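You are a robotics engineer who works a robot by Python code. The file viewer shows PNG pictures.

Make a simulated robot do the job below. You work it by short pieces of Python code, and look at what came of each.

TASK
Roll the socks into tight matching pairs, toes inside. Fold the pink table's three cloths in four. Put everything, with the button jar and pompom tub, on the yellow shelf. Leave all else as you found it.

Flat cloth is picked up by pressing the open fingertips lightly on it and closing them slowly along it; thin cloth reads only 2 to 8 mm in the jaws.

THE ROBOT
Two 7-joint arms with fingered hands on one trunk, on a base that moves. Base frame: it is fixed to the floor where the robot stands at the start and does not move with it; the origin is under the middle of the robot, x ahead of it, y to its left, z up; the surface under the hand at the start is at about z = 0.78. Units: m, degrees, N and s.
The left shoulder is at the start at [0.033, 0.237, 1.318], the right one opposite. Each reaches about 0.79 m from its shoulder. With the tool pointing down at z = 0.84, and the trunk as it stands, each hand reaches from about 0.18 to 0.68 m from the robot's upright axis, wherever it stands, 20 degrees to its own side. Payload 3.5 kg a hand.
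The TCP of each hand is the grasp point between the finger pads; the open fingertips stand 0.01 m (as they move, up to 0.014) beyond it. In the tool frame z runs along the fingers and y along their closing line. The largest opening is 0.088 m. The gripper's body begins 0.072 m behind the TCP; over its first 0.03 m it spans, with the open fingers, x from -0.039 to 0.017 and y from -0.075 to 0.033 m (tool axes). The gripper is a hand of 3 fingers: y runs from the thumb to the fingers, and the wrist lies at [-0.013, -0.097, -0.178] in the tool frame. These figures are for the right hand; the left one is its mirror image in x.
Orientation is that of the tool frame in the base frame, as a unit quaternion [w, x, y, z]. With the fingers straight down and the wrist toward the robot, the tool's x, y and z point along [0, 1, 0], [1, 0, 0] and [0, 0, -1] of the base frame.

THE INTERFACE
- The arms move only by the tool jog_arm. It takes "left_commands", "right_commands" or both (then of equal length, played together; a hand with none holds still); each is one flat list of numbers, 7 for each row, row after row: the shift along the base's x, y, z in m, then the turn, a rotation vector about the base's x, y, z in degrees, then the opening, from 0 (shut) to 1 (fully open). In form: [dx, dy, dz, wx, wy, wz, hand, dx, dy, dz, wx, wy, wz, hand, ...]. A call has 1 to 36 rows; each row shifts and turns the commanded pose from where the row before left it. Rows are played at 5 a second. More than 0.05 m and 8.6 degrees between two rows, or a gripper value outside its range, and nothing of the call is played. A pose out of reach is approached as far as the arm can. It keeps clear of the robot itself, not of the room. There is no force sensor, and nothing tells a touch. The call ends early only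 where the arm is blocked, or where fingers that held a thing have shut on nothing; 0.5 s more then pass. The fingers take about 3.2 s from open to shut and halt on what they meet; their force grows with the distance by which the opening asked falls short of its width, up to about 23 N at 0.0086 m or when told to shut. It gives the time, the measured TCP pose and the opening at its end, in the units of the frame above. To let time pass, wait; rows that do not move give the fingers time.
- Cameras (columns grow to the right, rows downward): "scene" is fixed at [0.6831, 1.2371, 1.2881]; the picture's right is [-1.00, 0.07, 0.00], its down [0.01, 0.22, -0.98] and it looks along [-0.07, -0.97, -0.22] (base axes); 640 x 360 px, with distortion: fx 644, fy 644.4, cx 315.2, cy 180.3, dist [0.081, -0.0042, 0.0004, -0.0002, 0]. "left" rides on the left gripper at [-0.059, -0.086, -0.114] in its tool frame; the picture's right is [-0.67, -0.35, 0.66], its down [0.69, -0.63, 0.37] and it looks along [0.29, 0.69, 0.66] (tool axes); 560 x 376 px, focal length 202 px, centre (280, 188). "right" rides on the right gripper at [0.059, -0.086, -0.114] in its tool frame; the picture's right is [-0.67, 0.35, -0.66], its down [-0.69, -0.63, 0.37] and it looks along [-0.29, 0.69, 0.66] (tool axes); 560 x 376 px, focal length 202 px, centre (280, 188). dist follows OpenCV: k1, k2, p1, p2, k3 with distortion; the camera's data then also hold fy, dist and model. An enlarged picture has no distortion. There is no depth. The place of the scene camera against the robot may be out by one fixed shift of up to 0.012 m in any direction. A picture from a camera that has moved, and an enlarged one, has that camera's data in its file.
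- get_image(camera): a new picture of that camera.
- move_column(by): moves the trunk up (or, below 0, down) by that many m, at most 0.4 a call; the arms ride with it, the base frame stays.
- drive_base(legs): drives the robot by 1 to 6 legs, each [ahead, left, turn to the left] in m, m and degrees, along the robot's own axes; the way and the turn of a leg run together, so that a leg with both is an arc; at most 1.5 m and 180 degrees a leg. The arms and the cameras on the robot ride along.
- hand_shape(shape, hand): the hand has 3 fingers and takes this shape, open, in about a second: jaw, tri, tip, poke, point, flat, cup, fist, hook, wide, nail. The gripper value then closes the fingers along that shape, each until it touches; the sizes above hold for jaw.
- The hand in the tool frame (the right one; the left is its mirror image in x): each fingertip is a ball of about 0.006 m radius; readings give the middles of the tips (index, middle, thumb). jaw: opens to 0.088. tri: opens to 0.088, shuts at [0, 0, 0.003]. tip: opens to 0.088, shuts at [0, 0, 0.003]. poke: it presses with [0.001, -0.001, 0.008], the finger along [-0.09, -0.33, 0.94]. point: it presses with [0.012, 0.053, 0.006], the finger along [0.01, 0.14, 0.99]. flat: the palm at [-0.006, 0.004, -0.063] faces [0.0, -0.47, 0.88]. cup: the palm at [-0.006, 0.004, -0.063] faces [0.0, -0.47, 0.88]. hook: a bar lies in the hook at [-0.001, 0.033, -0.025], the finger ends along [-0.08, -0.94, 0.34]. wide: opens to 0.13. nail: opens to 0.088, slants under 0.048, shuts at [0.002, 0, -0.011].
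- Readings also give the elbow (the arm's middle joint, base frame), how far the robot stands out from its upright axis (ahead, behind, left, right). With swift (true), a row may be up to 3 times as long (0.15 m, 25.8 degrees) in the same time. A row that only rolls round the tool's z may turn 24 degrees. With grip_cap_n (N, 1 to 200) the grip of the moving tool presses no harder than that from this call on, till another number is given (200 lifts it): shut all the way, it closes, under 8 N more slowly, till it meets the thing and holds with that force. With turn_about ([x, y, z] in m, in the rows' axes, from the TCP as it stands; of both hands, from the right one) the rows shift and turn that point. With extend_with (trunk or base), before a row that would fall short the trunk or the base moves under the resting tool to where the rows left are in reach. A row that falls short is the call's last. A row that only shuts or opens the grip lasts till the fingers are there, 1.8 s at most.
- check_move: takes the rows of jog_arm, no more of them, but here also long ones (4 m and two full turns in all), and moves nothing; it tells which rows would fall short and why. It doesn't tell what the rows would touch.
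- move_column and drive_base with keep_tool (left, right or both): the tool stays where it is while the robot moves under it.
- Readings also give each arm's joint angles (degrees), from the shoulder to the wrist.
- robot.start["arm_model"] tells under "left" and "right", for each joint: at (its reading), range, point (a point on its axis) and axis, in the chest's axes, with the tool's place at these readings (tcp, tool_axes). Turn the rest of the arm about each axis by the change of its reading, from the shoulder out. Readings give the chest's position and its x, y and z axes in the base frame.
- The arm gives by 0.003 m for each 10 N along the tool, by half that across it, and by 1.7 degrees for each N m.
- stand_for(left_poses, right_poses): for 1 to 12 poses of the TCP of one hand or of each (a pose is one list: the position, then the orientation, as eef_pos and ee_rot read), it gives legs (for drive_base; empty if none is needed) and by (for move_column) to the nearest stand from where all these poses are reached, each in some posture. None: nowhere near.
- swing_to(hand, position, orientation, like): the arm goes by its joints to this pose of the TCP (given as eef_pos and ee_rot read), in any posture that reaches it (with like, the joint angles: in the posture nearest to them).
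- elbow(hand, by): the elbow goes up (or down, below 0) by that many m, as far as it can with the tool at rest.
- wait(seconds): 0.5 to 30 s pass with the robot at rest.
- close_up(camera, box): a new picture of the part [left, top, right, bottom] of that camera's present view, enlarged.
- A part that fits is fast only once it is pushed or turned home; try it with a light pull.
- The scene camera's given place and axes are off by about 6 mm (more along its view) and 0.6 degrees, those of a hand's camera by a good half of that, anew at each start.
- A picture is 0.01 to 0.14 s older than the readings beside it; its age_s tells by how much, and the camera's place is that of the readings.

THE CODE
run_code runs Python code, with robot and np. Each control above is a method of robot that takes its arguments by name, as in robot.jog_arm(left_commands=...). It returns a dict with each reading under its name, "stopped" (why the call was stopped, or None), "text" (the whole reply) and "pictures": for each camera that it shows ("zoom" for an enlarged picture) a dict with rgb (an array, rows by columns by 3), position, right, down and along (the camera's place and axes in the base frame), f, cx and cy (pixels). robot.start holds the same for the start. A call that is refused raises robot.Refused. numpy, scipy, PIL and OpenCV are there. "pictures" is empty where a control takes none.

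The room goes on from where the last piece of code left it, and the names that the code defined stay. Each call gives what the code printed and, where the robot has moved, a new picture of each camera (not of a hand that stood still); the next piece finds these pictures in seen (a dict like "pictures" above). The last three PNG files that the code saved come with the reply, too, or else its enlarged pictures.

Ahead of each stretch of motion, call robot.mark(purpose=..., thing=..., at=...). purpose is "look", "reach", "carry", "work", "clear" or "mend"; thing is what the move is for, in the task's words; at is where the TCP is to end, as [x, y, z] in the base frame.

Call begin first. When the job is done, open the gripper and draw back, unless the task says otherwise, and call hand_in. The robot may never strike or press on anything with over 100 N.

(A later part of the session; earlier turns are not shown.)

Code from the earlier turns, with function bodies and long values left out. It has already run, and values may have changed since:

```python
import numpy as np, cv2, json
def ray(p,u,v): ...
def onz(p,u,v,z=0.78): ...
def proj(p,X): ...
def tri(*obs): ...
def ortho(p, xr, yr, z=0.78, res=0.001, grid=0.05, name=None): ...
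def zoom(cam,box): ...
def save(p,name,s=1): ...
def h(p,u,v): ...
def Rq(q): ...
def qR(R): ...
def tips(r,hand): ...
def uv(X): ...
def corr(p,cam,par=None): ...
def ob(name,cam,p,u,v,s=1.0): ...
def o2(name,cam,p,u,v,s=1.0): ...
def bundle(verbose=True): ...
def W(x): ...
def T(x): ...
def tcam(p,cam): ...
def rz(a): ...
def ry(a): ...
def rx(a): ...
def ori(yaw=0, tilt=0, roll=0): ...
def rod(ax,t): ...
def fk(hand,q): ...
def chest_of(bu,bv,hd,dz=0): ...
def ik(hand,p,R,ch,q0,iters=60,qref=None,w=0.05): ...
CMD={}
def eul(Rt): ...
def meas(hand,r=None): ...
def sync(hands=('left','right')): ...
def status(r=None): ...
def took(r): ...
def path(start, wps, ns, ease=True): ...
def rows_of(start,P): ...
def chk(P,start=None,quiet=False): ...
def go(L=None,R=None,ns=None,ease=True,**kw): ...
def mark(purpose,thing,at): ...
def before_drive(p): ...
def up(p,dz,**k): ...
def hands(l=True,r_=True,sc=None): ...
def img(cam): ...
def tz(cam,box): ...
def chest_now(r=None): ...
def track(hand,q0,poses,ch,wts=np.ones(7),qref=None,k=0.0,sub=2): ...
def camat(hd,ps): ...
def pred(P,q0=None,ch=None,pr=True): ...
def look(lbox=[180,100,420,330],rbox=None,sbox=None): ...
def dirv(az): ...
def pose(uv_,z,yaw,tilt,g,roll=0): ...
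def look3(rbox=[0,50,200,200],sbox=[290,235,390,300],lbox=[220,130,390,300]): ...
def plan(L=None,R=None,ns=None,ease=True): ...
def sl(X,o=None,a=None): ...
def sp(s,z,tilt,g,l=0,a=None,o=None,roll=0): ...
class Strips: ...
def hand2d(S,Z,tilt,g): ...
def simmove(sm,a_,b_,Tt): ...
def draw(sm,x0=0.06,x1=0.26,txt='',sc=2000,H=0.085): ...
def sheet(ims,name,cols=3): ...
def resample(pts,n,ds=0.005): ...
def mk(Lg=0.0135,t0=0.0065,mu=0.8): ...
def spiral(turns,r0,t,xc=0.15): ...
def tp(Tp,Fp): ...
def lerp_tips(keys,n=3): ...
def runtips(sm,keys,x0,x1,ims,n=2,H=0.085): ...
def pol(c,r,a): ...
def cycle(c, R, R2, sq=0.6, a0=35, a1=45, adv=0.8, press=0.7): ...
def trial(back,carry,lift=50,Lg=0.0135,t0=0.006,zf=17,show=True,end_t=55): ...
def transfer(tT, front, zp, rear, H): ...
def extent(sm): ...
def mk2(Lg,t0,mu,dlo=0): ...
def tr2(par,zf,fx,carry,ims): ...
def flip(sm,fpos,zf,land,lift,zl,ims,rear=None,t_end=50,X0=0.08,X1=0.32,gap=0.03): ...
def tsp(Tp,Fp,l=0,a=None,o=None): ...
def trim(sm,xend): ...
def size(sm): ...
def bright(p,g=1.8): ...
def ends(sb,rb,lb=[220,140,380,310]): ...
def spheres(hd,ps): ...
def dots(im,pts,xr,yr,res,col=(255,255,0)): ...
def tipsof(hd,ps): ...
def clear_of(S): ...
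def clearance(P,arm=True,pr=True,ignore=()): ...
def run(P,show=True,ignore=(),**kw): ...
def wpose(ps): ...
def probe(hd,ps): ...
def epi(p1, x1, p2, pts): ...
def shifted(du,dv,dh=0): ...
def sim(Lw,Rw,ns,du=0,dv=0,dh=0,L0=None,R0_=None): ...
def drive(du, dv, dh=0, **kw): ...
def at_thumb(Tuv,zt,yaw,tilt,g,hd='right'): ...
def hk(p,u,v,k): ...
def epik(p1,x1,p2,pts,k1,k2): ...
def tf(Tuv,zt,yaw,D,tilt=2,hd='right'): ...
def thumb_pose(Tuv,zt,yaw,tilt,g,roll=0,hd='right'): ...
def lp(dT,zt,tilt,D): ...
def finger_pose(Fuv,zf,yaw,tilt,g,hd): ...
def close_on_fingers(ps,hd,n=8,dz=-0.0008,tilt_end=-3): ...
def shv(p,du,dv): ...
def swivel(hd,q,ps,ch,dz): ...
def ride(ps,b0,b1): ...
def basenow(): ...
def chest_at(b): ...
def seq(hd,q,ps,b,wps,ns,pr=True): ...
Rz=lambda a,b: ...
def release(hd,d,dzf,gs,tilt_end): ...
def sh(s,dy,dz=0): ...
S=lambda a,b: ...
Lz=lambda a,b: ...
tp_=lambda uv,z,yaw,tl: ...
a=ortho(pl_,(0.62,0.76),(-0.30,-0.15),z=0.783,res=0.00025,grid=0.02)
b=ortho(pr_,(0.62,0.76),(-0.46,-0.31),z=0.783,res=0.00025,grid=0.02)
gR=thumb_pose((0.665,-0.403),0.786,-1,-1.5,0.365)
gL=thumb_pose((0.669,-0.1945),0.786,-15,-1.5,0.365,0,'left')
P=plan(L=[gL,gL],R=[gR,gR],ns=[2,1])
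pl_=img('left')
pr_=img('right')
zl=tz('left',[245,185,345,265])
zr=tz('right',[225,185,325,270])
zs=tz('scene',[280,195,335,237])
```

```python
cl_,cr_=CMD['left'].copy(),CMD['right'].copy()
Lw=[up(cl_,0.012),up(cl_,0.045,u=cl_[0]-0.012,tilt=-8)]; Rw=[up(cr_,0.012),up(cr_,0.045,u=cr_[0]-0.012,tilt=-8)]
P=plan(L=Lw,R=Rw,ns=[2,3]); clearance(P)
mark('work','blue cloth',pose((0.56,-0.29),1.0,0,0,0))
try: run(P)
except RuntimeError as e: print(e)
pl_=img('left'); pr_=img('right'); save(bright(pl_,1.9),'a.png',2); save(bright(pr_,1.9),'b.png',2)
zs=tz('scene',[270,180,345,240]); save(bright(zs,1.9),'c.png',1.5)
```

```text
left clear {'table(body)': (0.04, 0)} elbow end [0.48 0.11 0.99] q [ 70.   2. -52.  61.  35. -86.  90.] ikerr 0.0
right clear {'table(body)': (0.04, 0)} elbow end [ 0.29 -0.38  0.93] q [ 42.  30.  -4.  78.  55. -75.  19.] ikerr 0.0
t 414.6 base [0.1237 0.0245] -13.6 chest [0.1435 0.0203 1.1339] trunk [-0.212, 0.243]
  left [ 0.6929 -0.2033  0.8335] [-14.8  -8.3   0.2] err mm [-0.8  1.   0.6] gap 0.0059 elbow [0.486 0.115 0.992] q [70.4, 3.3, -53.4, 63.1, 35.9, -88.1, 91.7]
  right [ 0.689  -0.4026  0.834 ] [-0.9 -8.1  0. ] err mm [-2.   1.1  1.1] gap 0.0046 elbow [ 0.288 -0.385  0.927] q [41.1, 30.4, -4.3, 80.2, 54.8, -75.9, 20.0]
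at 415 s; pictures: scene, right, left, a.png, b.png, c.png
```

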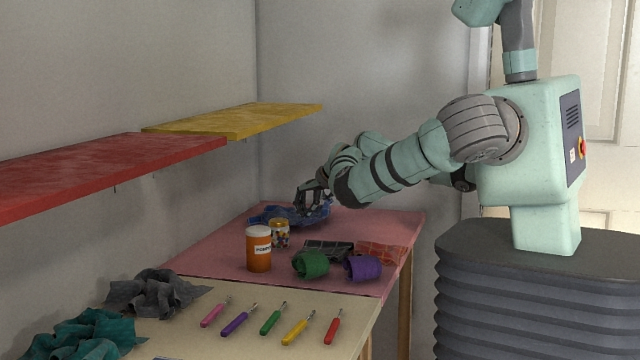

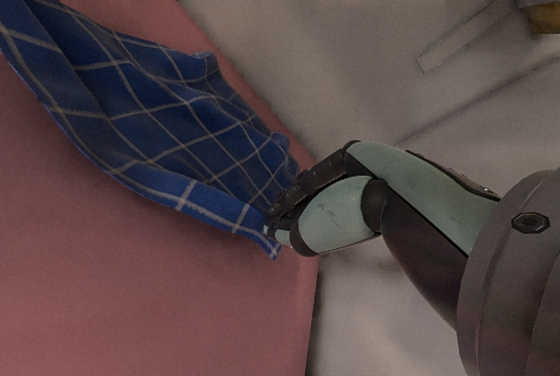

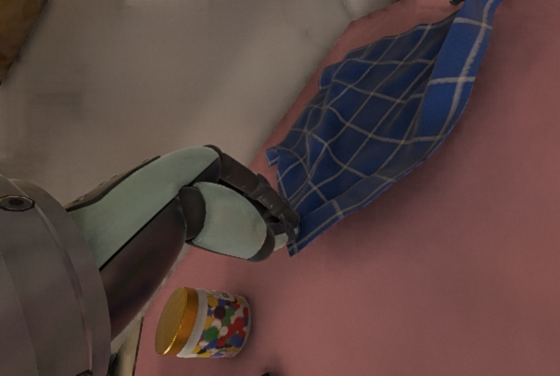

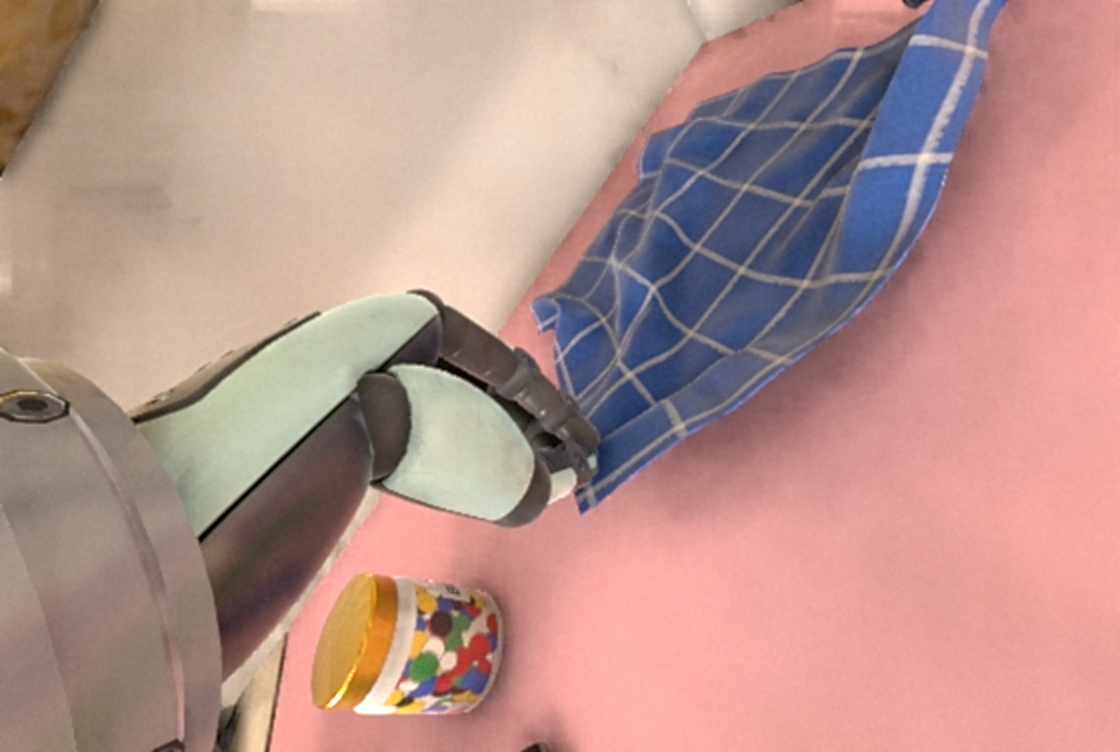

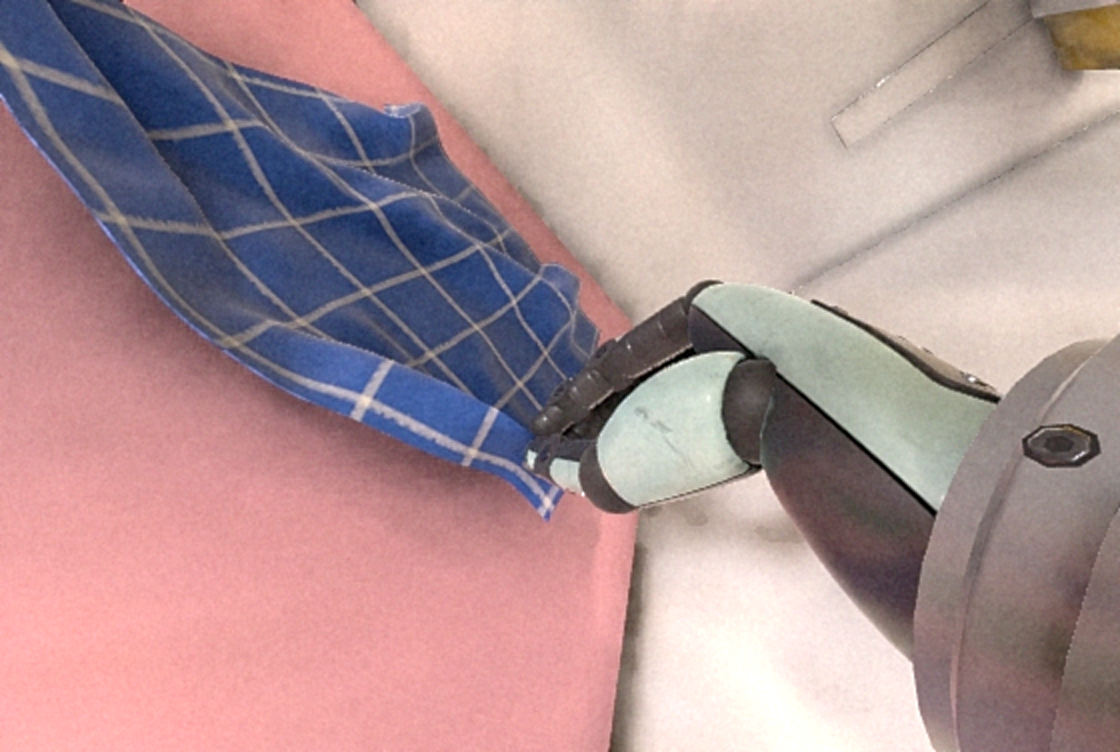

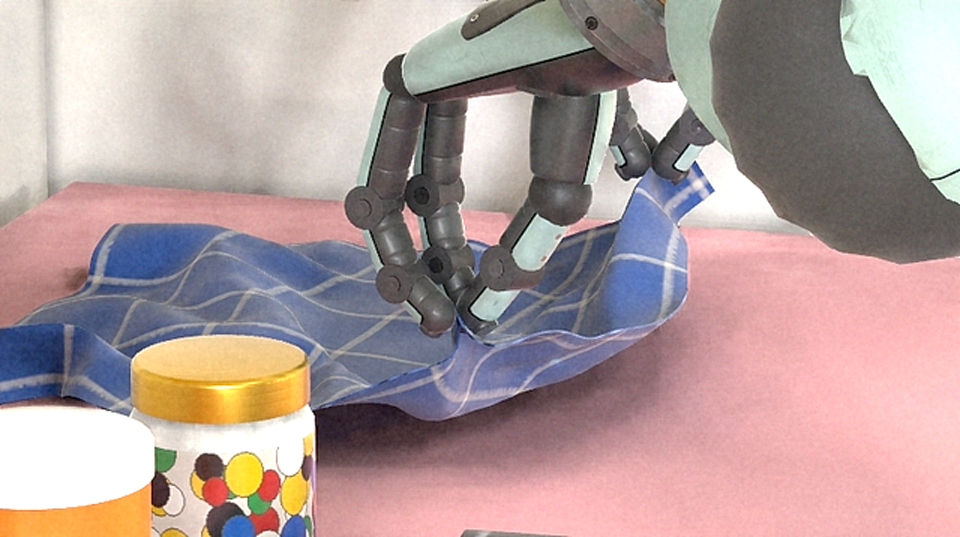

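```python
Lw=[pose((0.64,-0.193),0.93,-19,-15,0),pose((0.565,-0.182),1.03,-22,-18,0)]
Rw=[pose((0.638,-0.395),0.93,-7,-18,0),pose((0.565,-0.385),1.03,-12,-24,0)]
P=plan(L=Lw,R=Rw,ns=[6,8]); clearance(P)
try: run(P)
except RuntimeError as e: print(e)
pl_=img('left'); pr_=img('right'); save(bright(pl_,1.8),'a.png',2); save(bright(pr_,1.8),'b.png',2)
zs=tz('scene',[270,130,410,260]); save(bright(zs,1.9),'c.png',1.5)
```

```text
left clear {} elbow end [0.46 0.09 0.98] q [  66.   -4.  -38.  106.   50. -142.  103.] ikerr 0.0
right clear {'wallR': (0.031, 13)} elbow end [ 0.24 -0.42  0.93] q [  33.   38.   10.  129.   65. -110.   57.] ikerr 0.0
t 418.3 base [0.1237 0.0245] -13.6 chest [0.1428 0.0206 1.1344] trunk [-0.212, 0.243]
  left [ 0.5643 -0.1813  1.03  ] [-22.1 -17.8   0.1] err mm [-0.7  0.7  0. ] gap 0.0046 elbow [0.521 0.131 1.05 ] q [80.3, 11.2, -51.4, 107.7, 70.0, -139.2, 123.2]
  right [ 0.5639 -0.3842  1.0303] [-12.  -23.9   0. ] err mm [-1.1  0.8  0.3] gap 0.0046 elbow [ 0.236 -0.425  0.93 ] q [32.9, 38.5, 9.2, 129.6, 65.1, -110.8, 58.3]
at 420 s; pictures: scene, right, left, a.png, b.png, c.png
```

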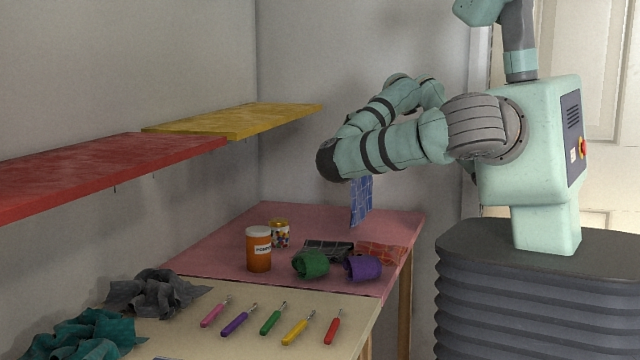

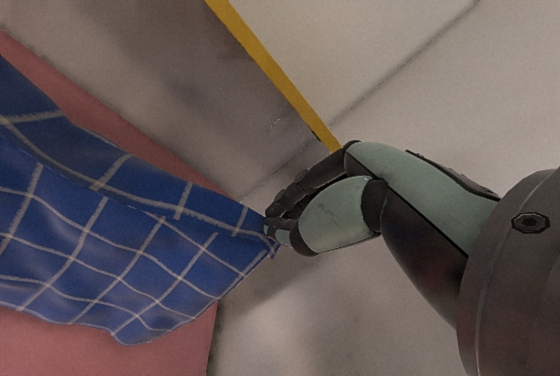

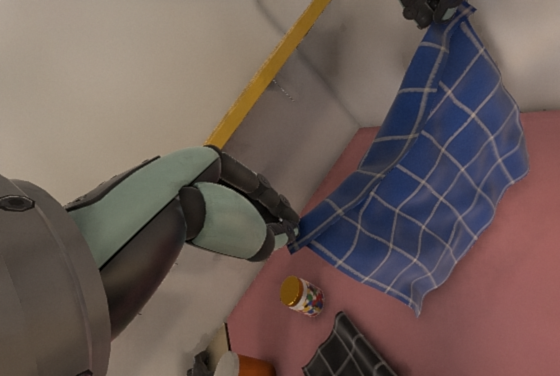

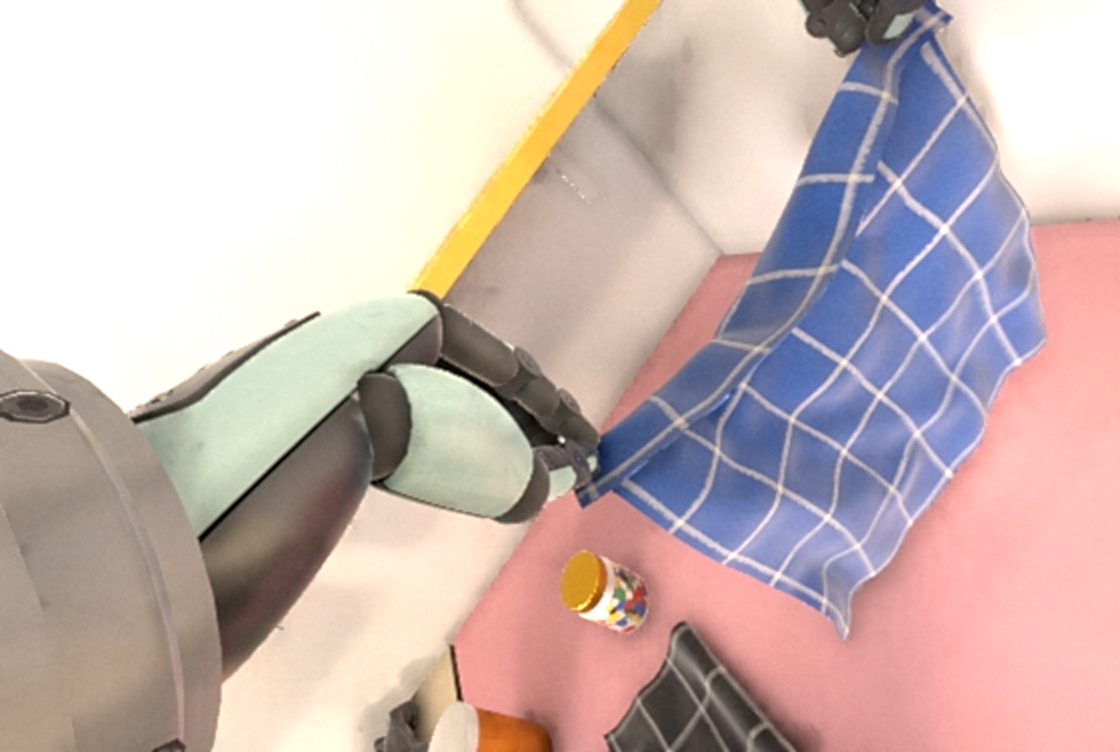

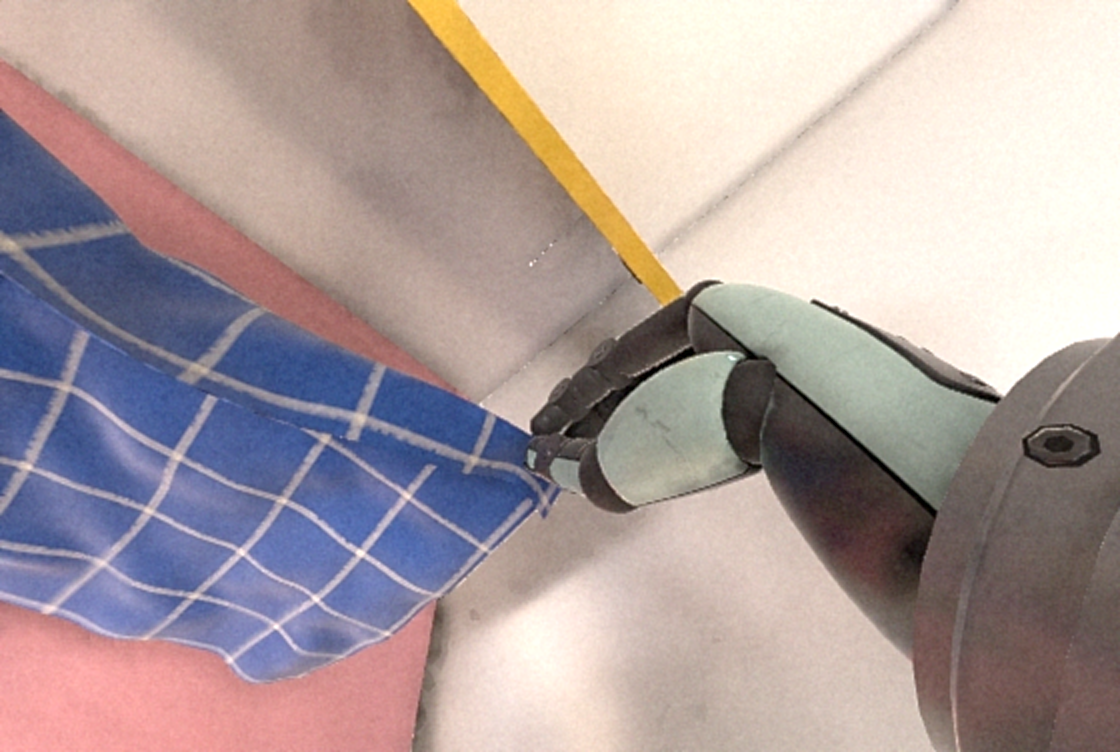

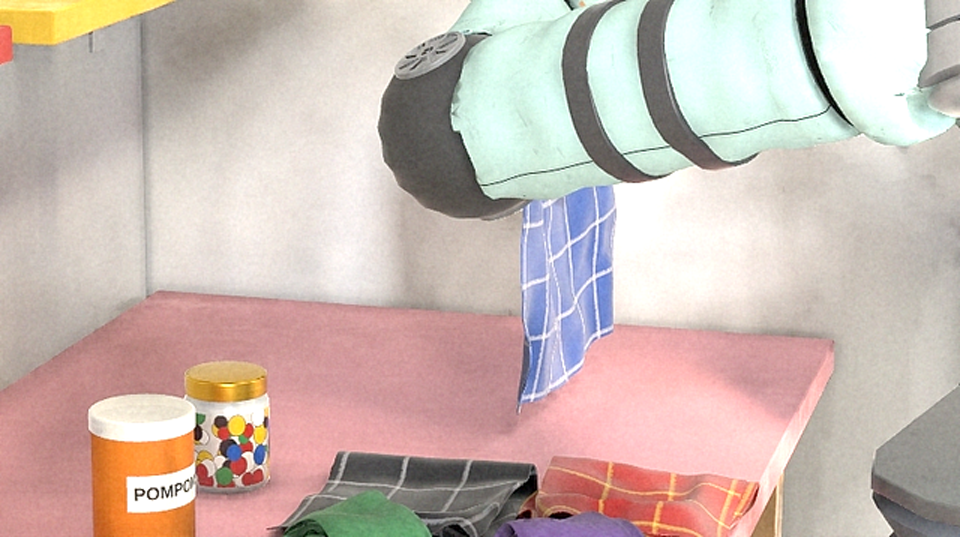

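```python
print(tri(hk(zs,518,413,1.5),h(pl_,845,640)))
for a,b in [((1045,345),(255,683)),((1020,360),(232,660)),((985,415),(148,637)),((950,475),(50,612)),((1030,225),(388,635))]: print(tri(h(pl_,*a),h(pr_,*b)))
```

```text
(array([ 0.566 , -0.1739,  0.8091]), [0.0031, 0.0031])
(array([ 0.5576, -0.39  ,  0.8033]), [0.0003, 0.0003])
(array([ 0.5605, -0.3714,  0.8136]), [0.0004, 0.0004])
(array([ 0.5625, -0.3327,  0.8103]), [0.0006, 0.0006])
(array([ 0.5675, -0.2943,  0.7966]), [0.0009, 0.0009])
(array([ 0.5654, -0.4237,  0.8715]), [0.0011, 0.0011])
at 420 s; pictures: none, as the robot has not moved
```

```python
prof=[(0.568,1.008,-18,-24),(0.607,0.987,-18,-23),(0.667,0.935,-19,-22),(0.732,0.872,-20,-22)]
Lw=[pose((u,-0.18),z,-22,tl,0) for u,z,tl,tr in prof]; Rw=[pose((u,-0.385),z,-10,tr,0) for u,z,tl,tr in prof]
P=plan(L=Lw,R=Rw,ns=[2,3,3,4]); clearance(P)
mark('work','blue cloth',pose((0.732,-0.283),0.872,0,0,0))
try: run(P)
except RuntimeError as e: print(e)
pl_=img('left'); pr_=img('right'); save(bright(pl_,1.8),'a.png',2); save(bright(pr_,1.8),'b.png',2)
zs=tz('scene',[260,160,400,255]); save(bright(zs,2.0),'c.png',1.5)
```

```text
left clear {} elbow end [0.53 0.17 1.03] q [ 77.  18. -68.  73.  35. -74.  96.] ikerr 0.0
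right clear {'wallR': (0.033, 0)} elbow end [ 0.3  -0.36  0.92] q [ 42.  26.  -6.  82.  34. -63.  31.] ikerr 0.0
t 422.7 base [0.1237 0.0245] -13.6 chest [0.1443 0.0206 1.1337] trunk [-0.212, 0.243]
  left [ 0.731  -0.1795  0.8728] [-22.  -19.8   0.2] err mm [-1.   0.5  0.8] gap 0.0046 elbow [0.529 0.17  1.035] q [77.2, 18.4, -68.5, 74.8, 36.1, -75.9, 96.9]
  right [ 0.7314 -0.384   0.8725] [-10.2 -22.1   0. ] err mm [-0.6  1.   0.5] gap 0.0046 elbow [ 0.297 -0.368  0.92 ] q [41.9, 26.8, -7.0, 83.9, 34.3, -63.8, 32.6]
at 423 s; pictures: scene, right, left, a.png, b.png, c.png
```

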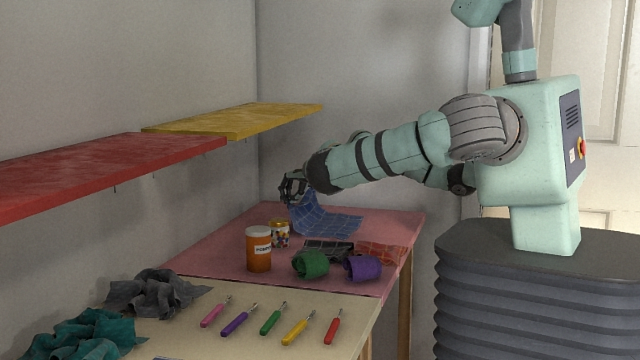

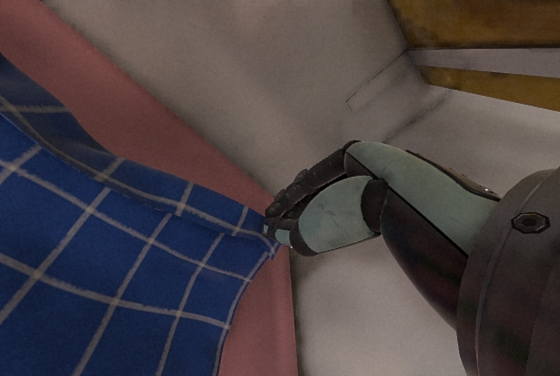

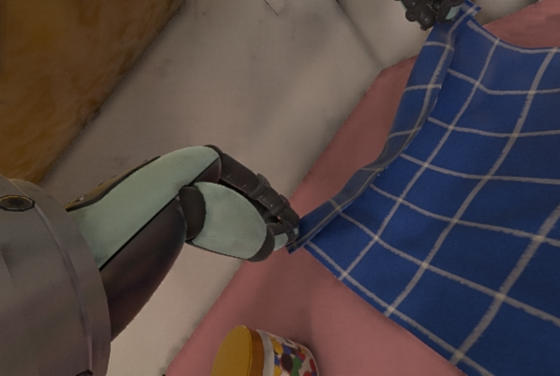

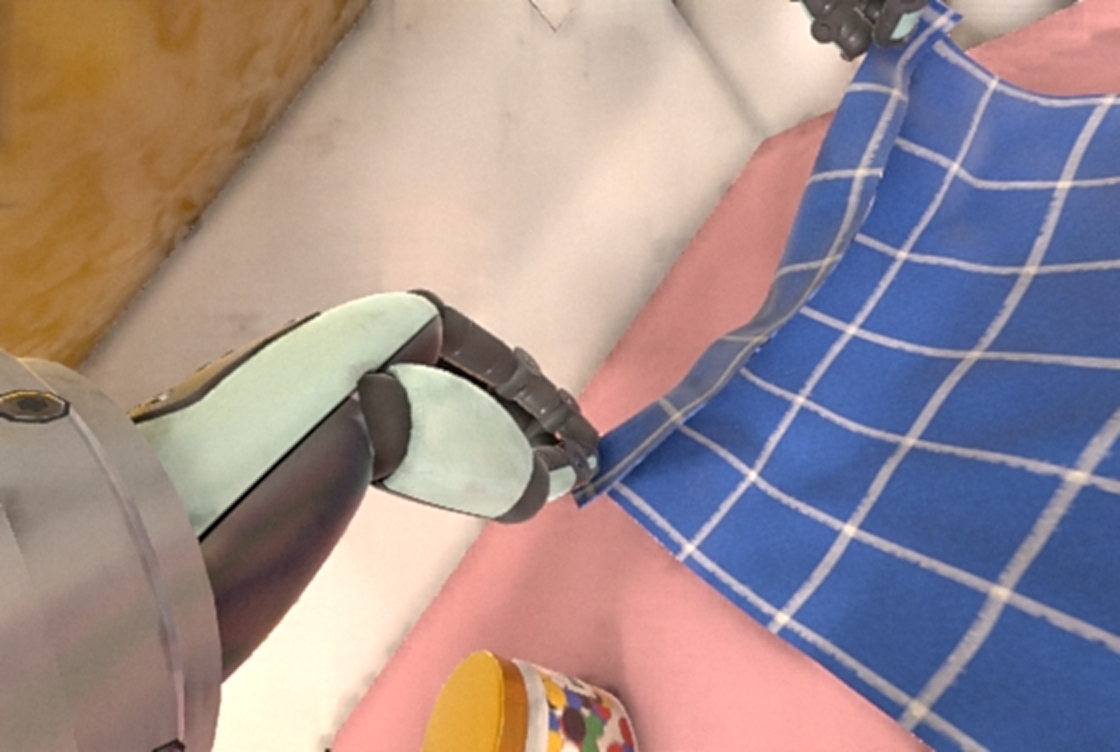

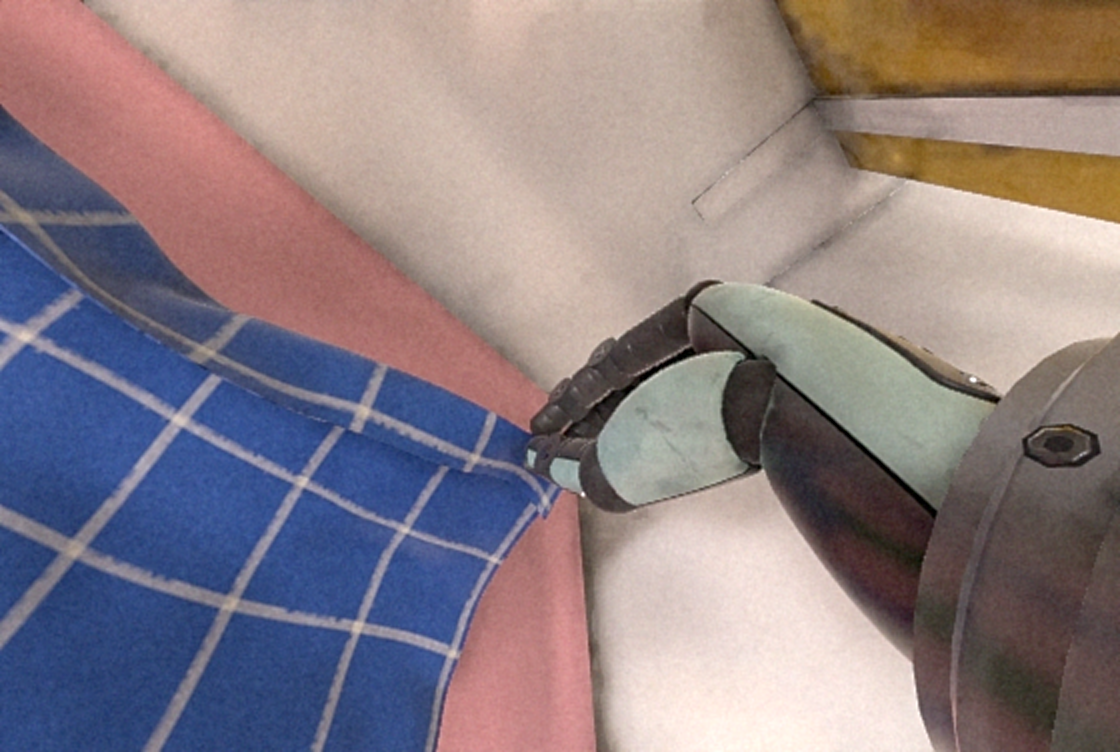

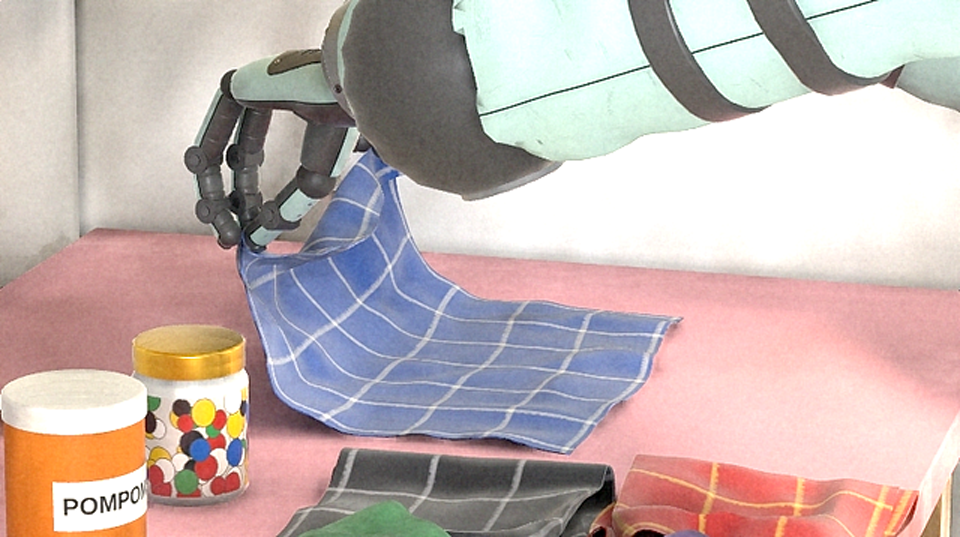

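```python
print('scene',onz(*hk(zs,572,453,1.5),0.783).round(4),onz(*hk(zs,683,318,1.5),0.783).round(4))
print('line4',[onz(*h(pl_,*q),0.784).round(3) for q in [(912,712),(998,593),(1080,475)]])
print('line3',[onz(*h(pl_,*q),0.784).round(3) for q in [(780,622),(850,530),(910,440),(972,355),(1030,270),(1063,185),(1088,100)]])
print('right',[onz(*h(pr_,*q),0.784).round(3) for q in [(452,652),(357,627),(232,603),(75,550)]])
```

```text
scene [ 0.5757 -0.171   0.783 ] [ 0.5745 -0.4124  0.783 ]
line4 [array([ 0.657, -0.176,  0.784]), array([ 0.655, -0.217,  0.784]), array([ 0.654, -0.257,  0.784])]
line3 [array([ 0.697, -0.171,  0.784]), array([ 0.694, -0.213,  0.784]), array([ 0.693, -0.253,  0.784]), array([ 0.692, -0.293,  0.784]), array([ 0.691, -0.332,  0.784]), array([ 0.697, -0.375,  0.784]), array([ 0.706, -0.424,  0.784])]
right [array([ 0.7  , -0.417,  0.784]), array([ 0.697, -0.374,  0.784]), array([ 0.691, -0.333,  0.784]), array([ 0.691, -0.293,  0.784])]
at 423 s; pictures: none, as the robot has not moved
```

```python
Lw=[pose((0.68,-0.185),0.874,-21,-10,0),pose((0.63,-0.189),0.862,-19,3,0),pose((0.598,-0.191),0.843,-17,12,0)]
Rw=[pose((0.68,-0.391),0.874,-8,-11,0),pose((0.63,-0.396),0.862,-5,3,0),pose((0.598,-0.398),0.843,-3,12,0)]
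P=plan(L=Lw,R=Rw,ns=[3,3,3]); clearance(P)
mark('work','blue cloth',pose((0.607,-0.294),0.80,0,0,0))
try: run(P)
except RuntimeError as e: print(e)
pl_=img('left'); pr_=img('right'); save(bright(pl_,1.8),'a.png',2); save(bright(pr_,1.8),'b.png',2)
zs=tz('scene',[285,185,375,245]); save(bright(zs,2.0),'c.png',1.5)
```

```text
left clear {} elbow end [0.51 0.12 1.02] q [  77.    8.  -61.   74.   72. -106.  104.] ikerr 0.0
right clear {} elbow end [ 0.27 -0.41  0.93] q [  39.   35.   -5.   91.   73. -111.   42.] ikerr 0.0
t 424.9 base [0.1237 0.0245] -13.6 chest [0.1435 0.0202 1.134 ] trunk [-0.212, 0.243]
  left [ 0.5963 -0.1911  0.8434] [-16.9  12.    0.2] err mm [-1.7 -0.1  0.4] gap 0.0046 elbow [0.508 0.125 1.023] q [76.5, 8.4, -61.1, 74.8, 72.6, -106.6, 104.7]
  right [ 0.5965 -0.3968  0.8439] [-2.8 11.9 -0.1] err mm [-1.5  1.2  0.9] gap 0.0046 elbow [ 0.269 -0.407  0.932] q [38.5, 35.6, -4.9, 92.7, 73.2, -111.8, 43.2]
at 425 s; pictures: scene, right, left, a.png, b.png, c.png
```

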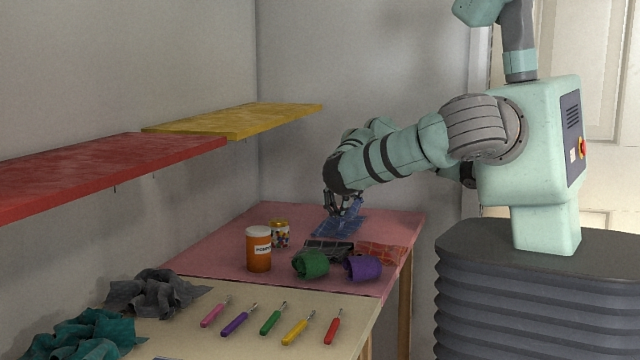

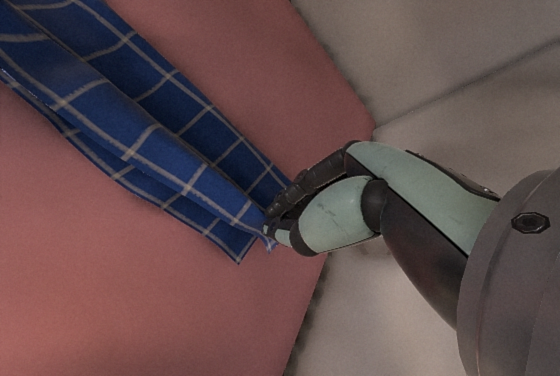

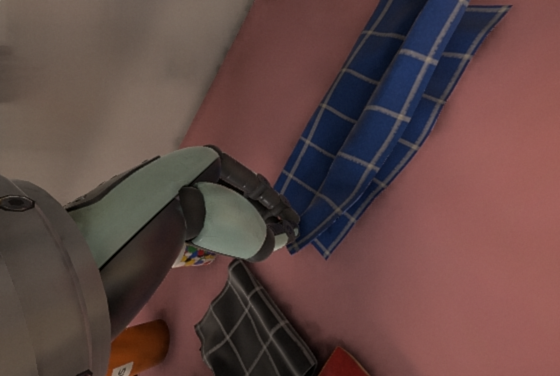

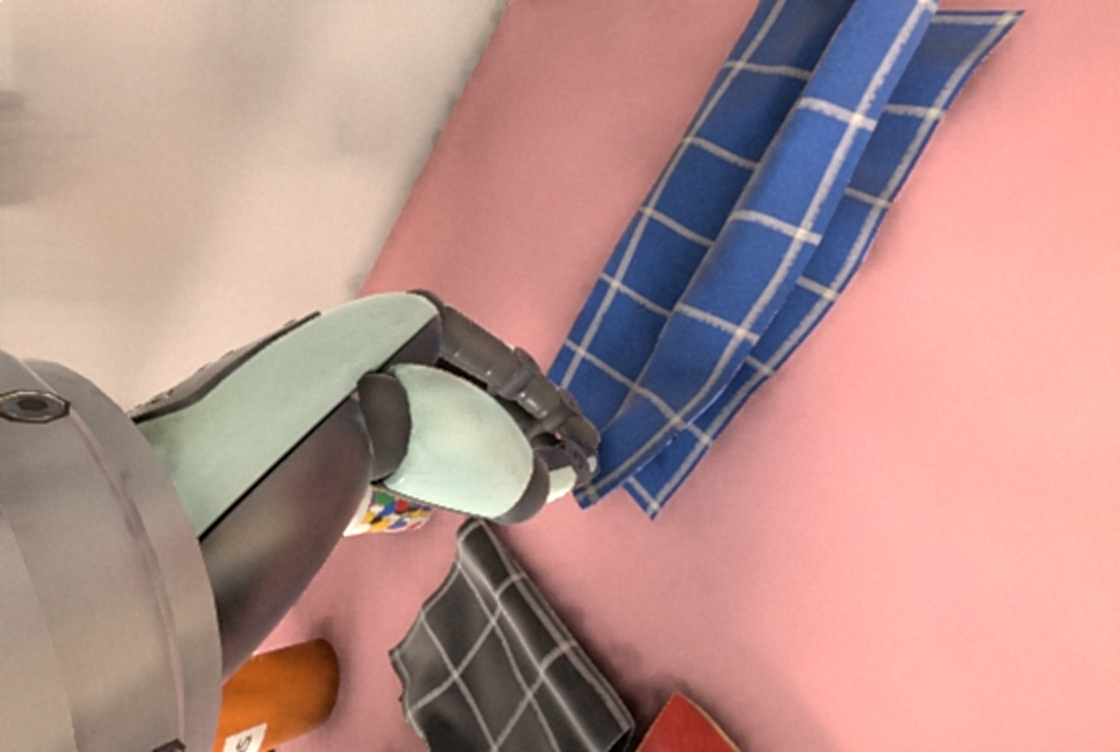

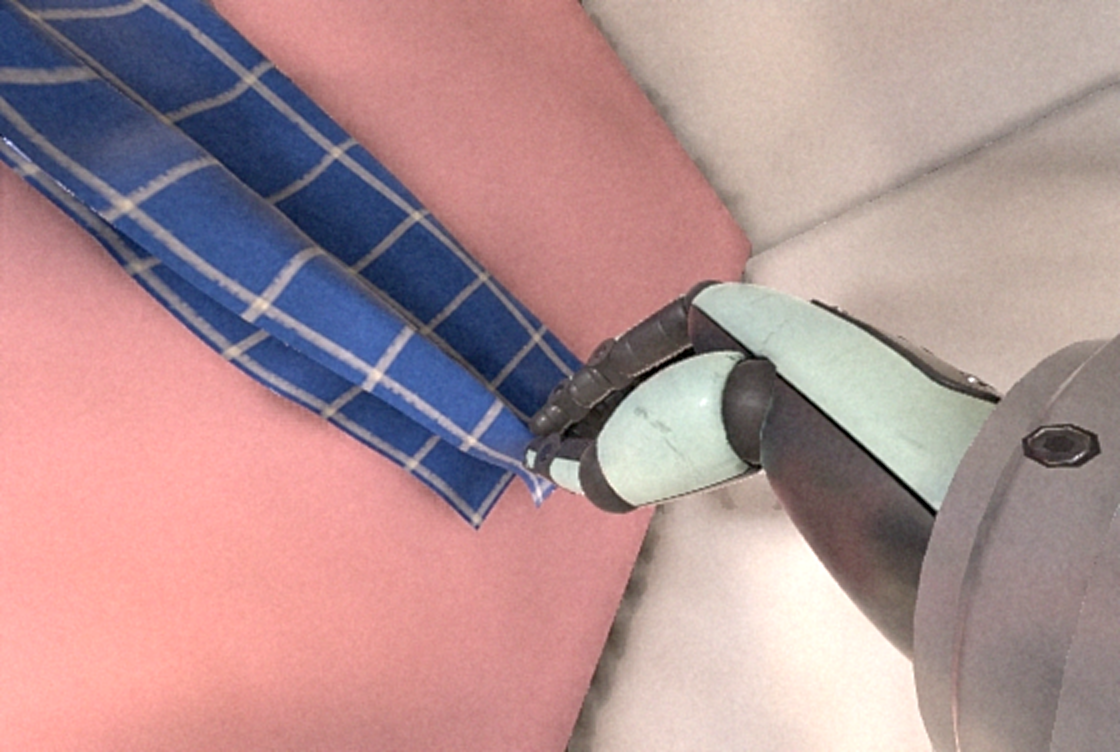

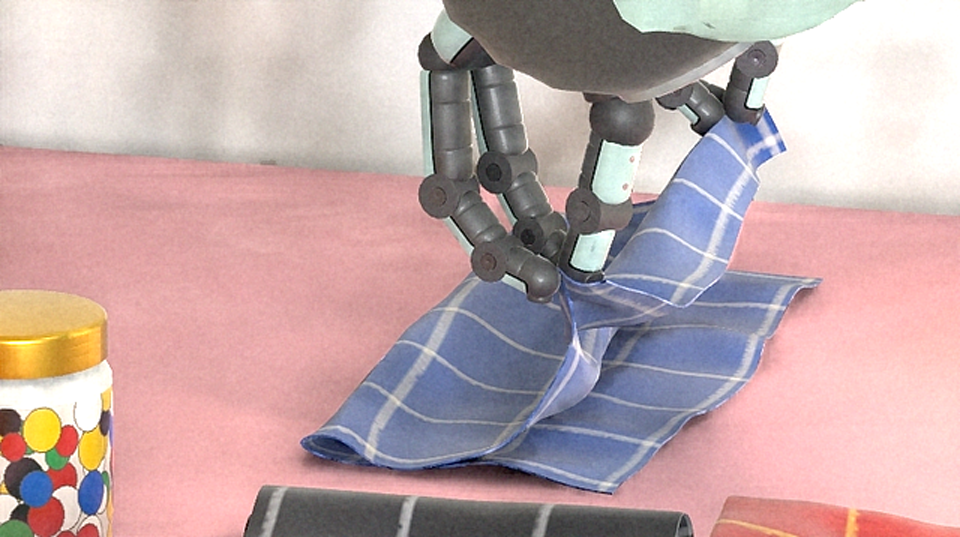

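```python
a=ortho(pl_,(0.54,0.72),(-0.44,-0.14),z=0.786,res=0.0003,grid=0.02); b=ortho(pr_,(0.54,0.72),(-0.44,-0.14),z=0.786,res=0.0003,grid=0.02)
save(bright(a,2.0),'a.png'); save(bright(b,2.0),'b.png')
for n,q in [('fold',(302,442)),('line3',(372,458)),('line2',(485,455)),('free',(612,492))]: print(n,onz(*hk(zs,*q,1.5),0.786).round(3))
```

```text
fold [ 0.677 -0.184  0.786]
line3 [ 0.653 -0.175  0.786]
line2 [ 0.622 -0.187  0.786]
free [ 0.578 -0.162  0.786]
at 425 s; pictures: a.png, b.png
```

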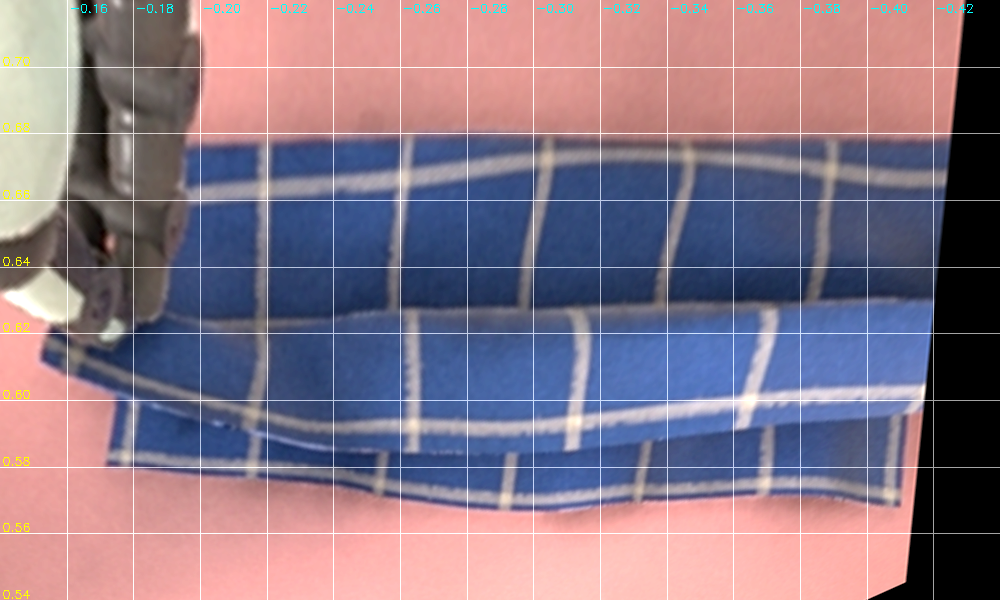

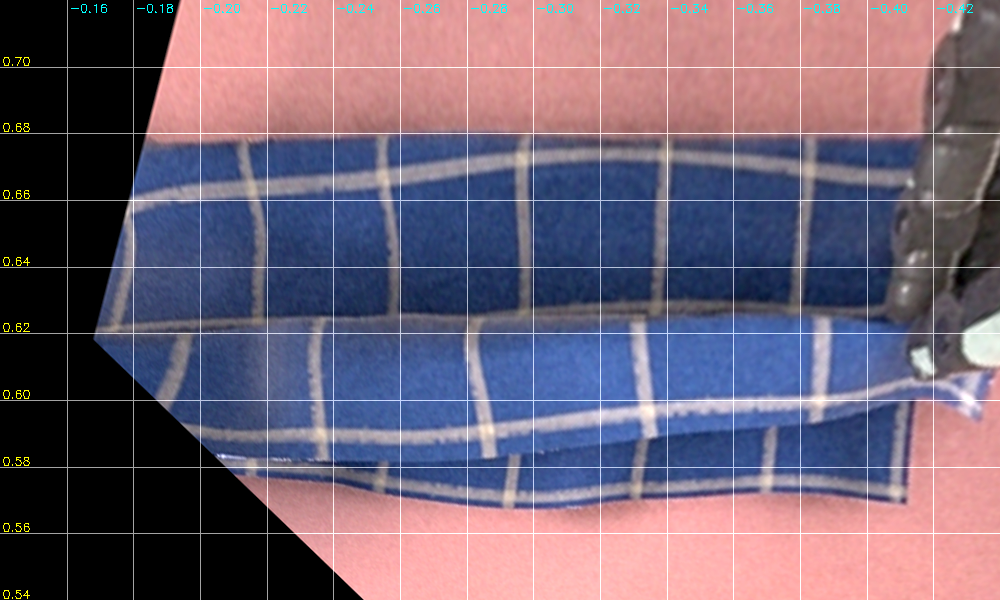

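```python
prof=[(0.62,0.615,0.868,8),(0.658,0.648,0.878,4),(0.645,0.632,0.847,8),(0.624,0.612,0.824,13)]
Lw=[pose((ul,-0.191),z,-19,t,0) for ul,ur,z,t in prof]; Rw=[pose((ur,-0.397),z,-5,t,0) for ul,ur,z,t in prof]
P=plan(L=Lw,R=Rw,ns=[2,3,3,3]); clearance(P)
mark('work','blue cloth',pose((0.607,-0.294),0.80,0,0,0))
try: run(P)
except RuntimeError as e: print(e)
pl_=img('left'); pr_=img('right')
a=ortho(pl_,(0.54,0.72),(-0.44,-0.14),z=0.786,res=0.0003,grid=0.02); b=ortho(pr_,(0.54,0.72),(-0.44,-0.14),z=0.786,res=0.0003,grid=0.02)
save(bright(a,2.0),'a.png'); save(bright(b,2.0),'b.png')
zs=tz('scene',[285,185,375,245]); save(bright(zs,2.0),'c.png',1.5)
```

```text
left clear {} elbow end [0.51 0.12 1.02] q [ 77.   7. -61.  65.  70. -97.  93.] ikerr 0.0
right clear {} elbow end [ 0.28 -0.4   0.93] q [  41.   33.   -6.   86.   69. -107.   41.] ikerr 0.0
t 427.6 base [0.1237 0.0245] -13.6 chest [0.1435 0.0202 1.1345] trunk [-0.212, 0.243]
  left [ 0.6222 -0.1902  0.825 ] [-18.7  12.7   0.2] err mm [-1.8  0.8  1. ] gap 0.0046 elbow [0.505 0.121 1.02 ] q [76.0, 7.3, -60.2, 66.9, 69.4, -99.1, 94.3]
  right [ 0.6109 -0.3955  0.8248] [-5.  12.8 -0. ] err mm [-1.1  1.5  0.8] gap 0.0046 elbow [ 0.28  -0.397  0.931] q [40.1, 33.2, -6.0, 87.1, 68.7, -108.4, 41.8]
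at 428 s; pictures: scene, right, left, a.png, b.png, c.png
```

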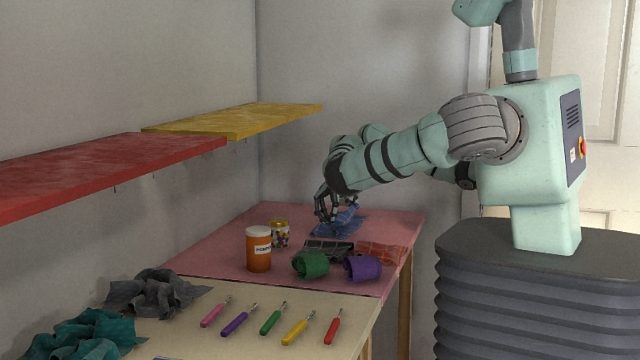

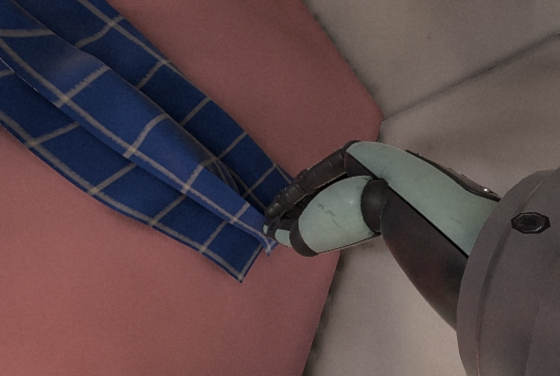

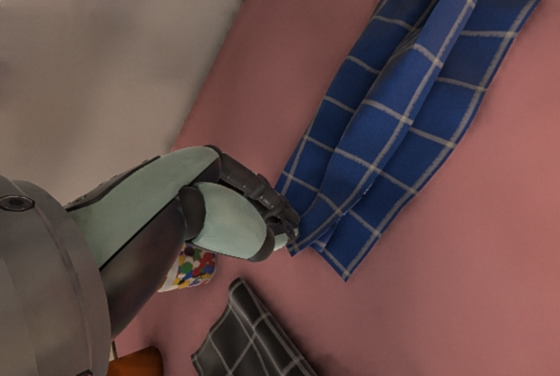

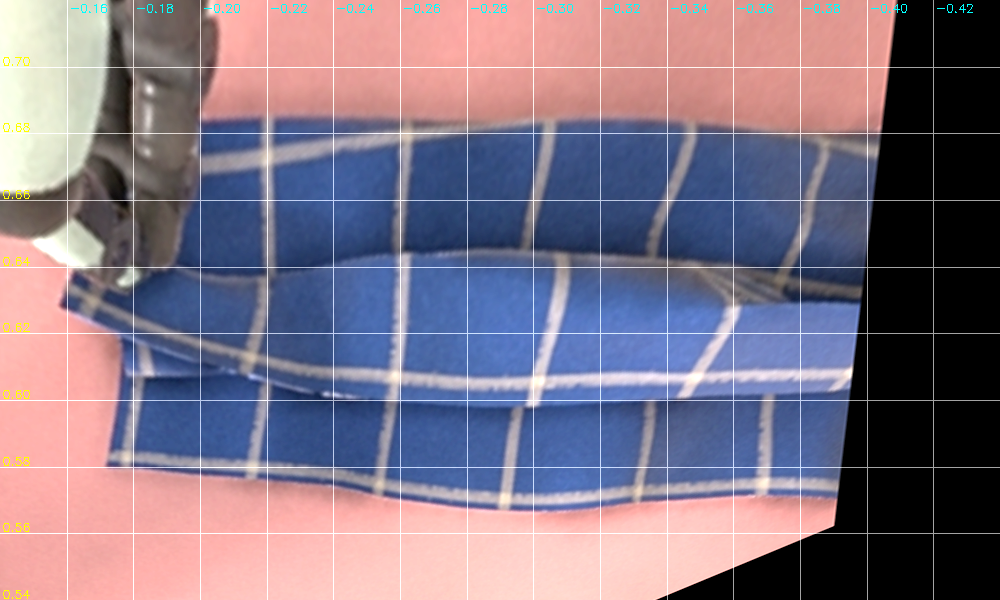

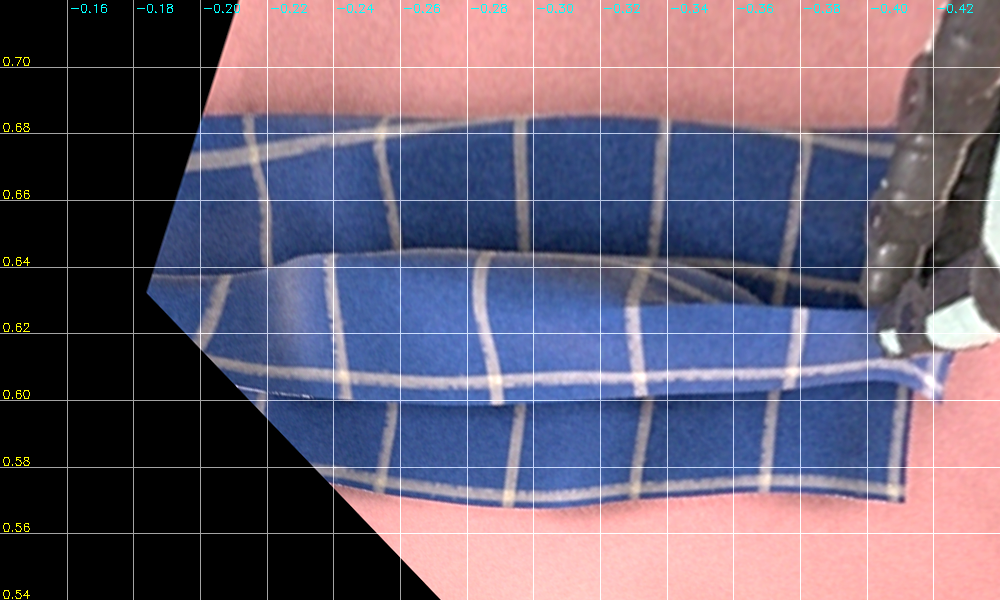

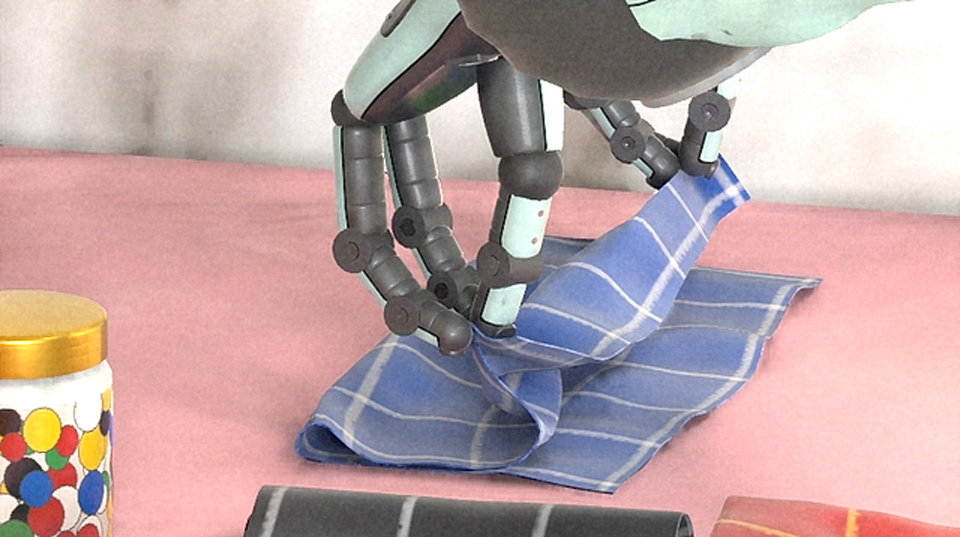

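```python
prof=[(0.66,0.652,0.865,4),(0.712,0.706,0.884,-10),(0.682,0.673,0.868,-4),(0.65,0.639,0.843,6),(0.63,0.619,0.822,12)]
Lw=[pose((ul,-0.191),z,-20,t,0) for ul,ur,z,t in prof]; Rw=[pose((ur,-0.397),z,-6,t,0) for ul,ur,z,t in prof]
P=plan(L=Lw,R=Rw,ns=[3,4,3,3,2]); clearance(P)
mark('mend','blue cloth',pose((0.607,-0.294),0.80,0,0,0))
try: run(P)
except RuntimeError as e: print(e)
pl_=img('left'); pr_=img('right')
a=ortho(pl_,(0.54,0.72),(-0.44,-0.14),z=0.786,res=0.0003,grid=0.02); b=ortho(pr_,(0.54,0.72),(-0.44,-0.14),z=0.786,res=0.0003,grid=0.02)
save(bright(a,2.0),'a.png'); save(bright(b,2.0),'b.png')
zs=tz('scene',[285,185,375,245]); save(bright(zs,2.0),'c.png',1.5)
```

```text
left clear {} elbow end [0.51 0.12 1.02] q [ 76.   7. -60.  64.  68. -96.  90.] ikerr 0.0
right clear {} elbow end [ 0.29 -0.39  0.93] q [  41.   32.   -6.   84.   66. -105.   40.] ikerr 0.0
t 431.1 base [0.1237 0.0245] -13.6 chest [0.1435 0.0201 1.1345] trunk [-0.212, 0.243]
  left [ 0.6281 -0.1903  0.823 ] [-19.9  11.8  -0.1] err mm [-1.9  0.7  1. ] gap 0.0046 elbow [0.507 0.123 1.022] q [76.3, 8.0, -61.2, 66.7, 68.5, -96.2, 92.3]
  right [ 0.6178 -0.3961  0.8232] [-5.9 11.9  0.1] err mm [-1.2  0.9  1.2] gap 0.0046 elbow [ 0.282 -0.396  0.932] q [40.6, 33.2, -6.6, 86.0, 67.2, -106.1, 41.6]
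at 431 s; pictures: scene, right, left, a.png, b.png, c.png
```

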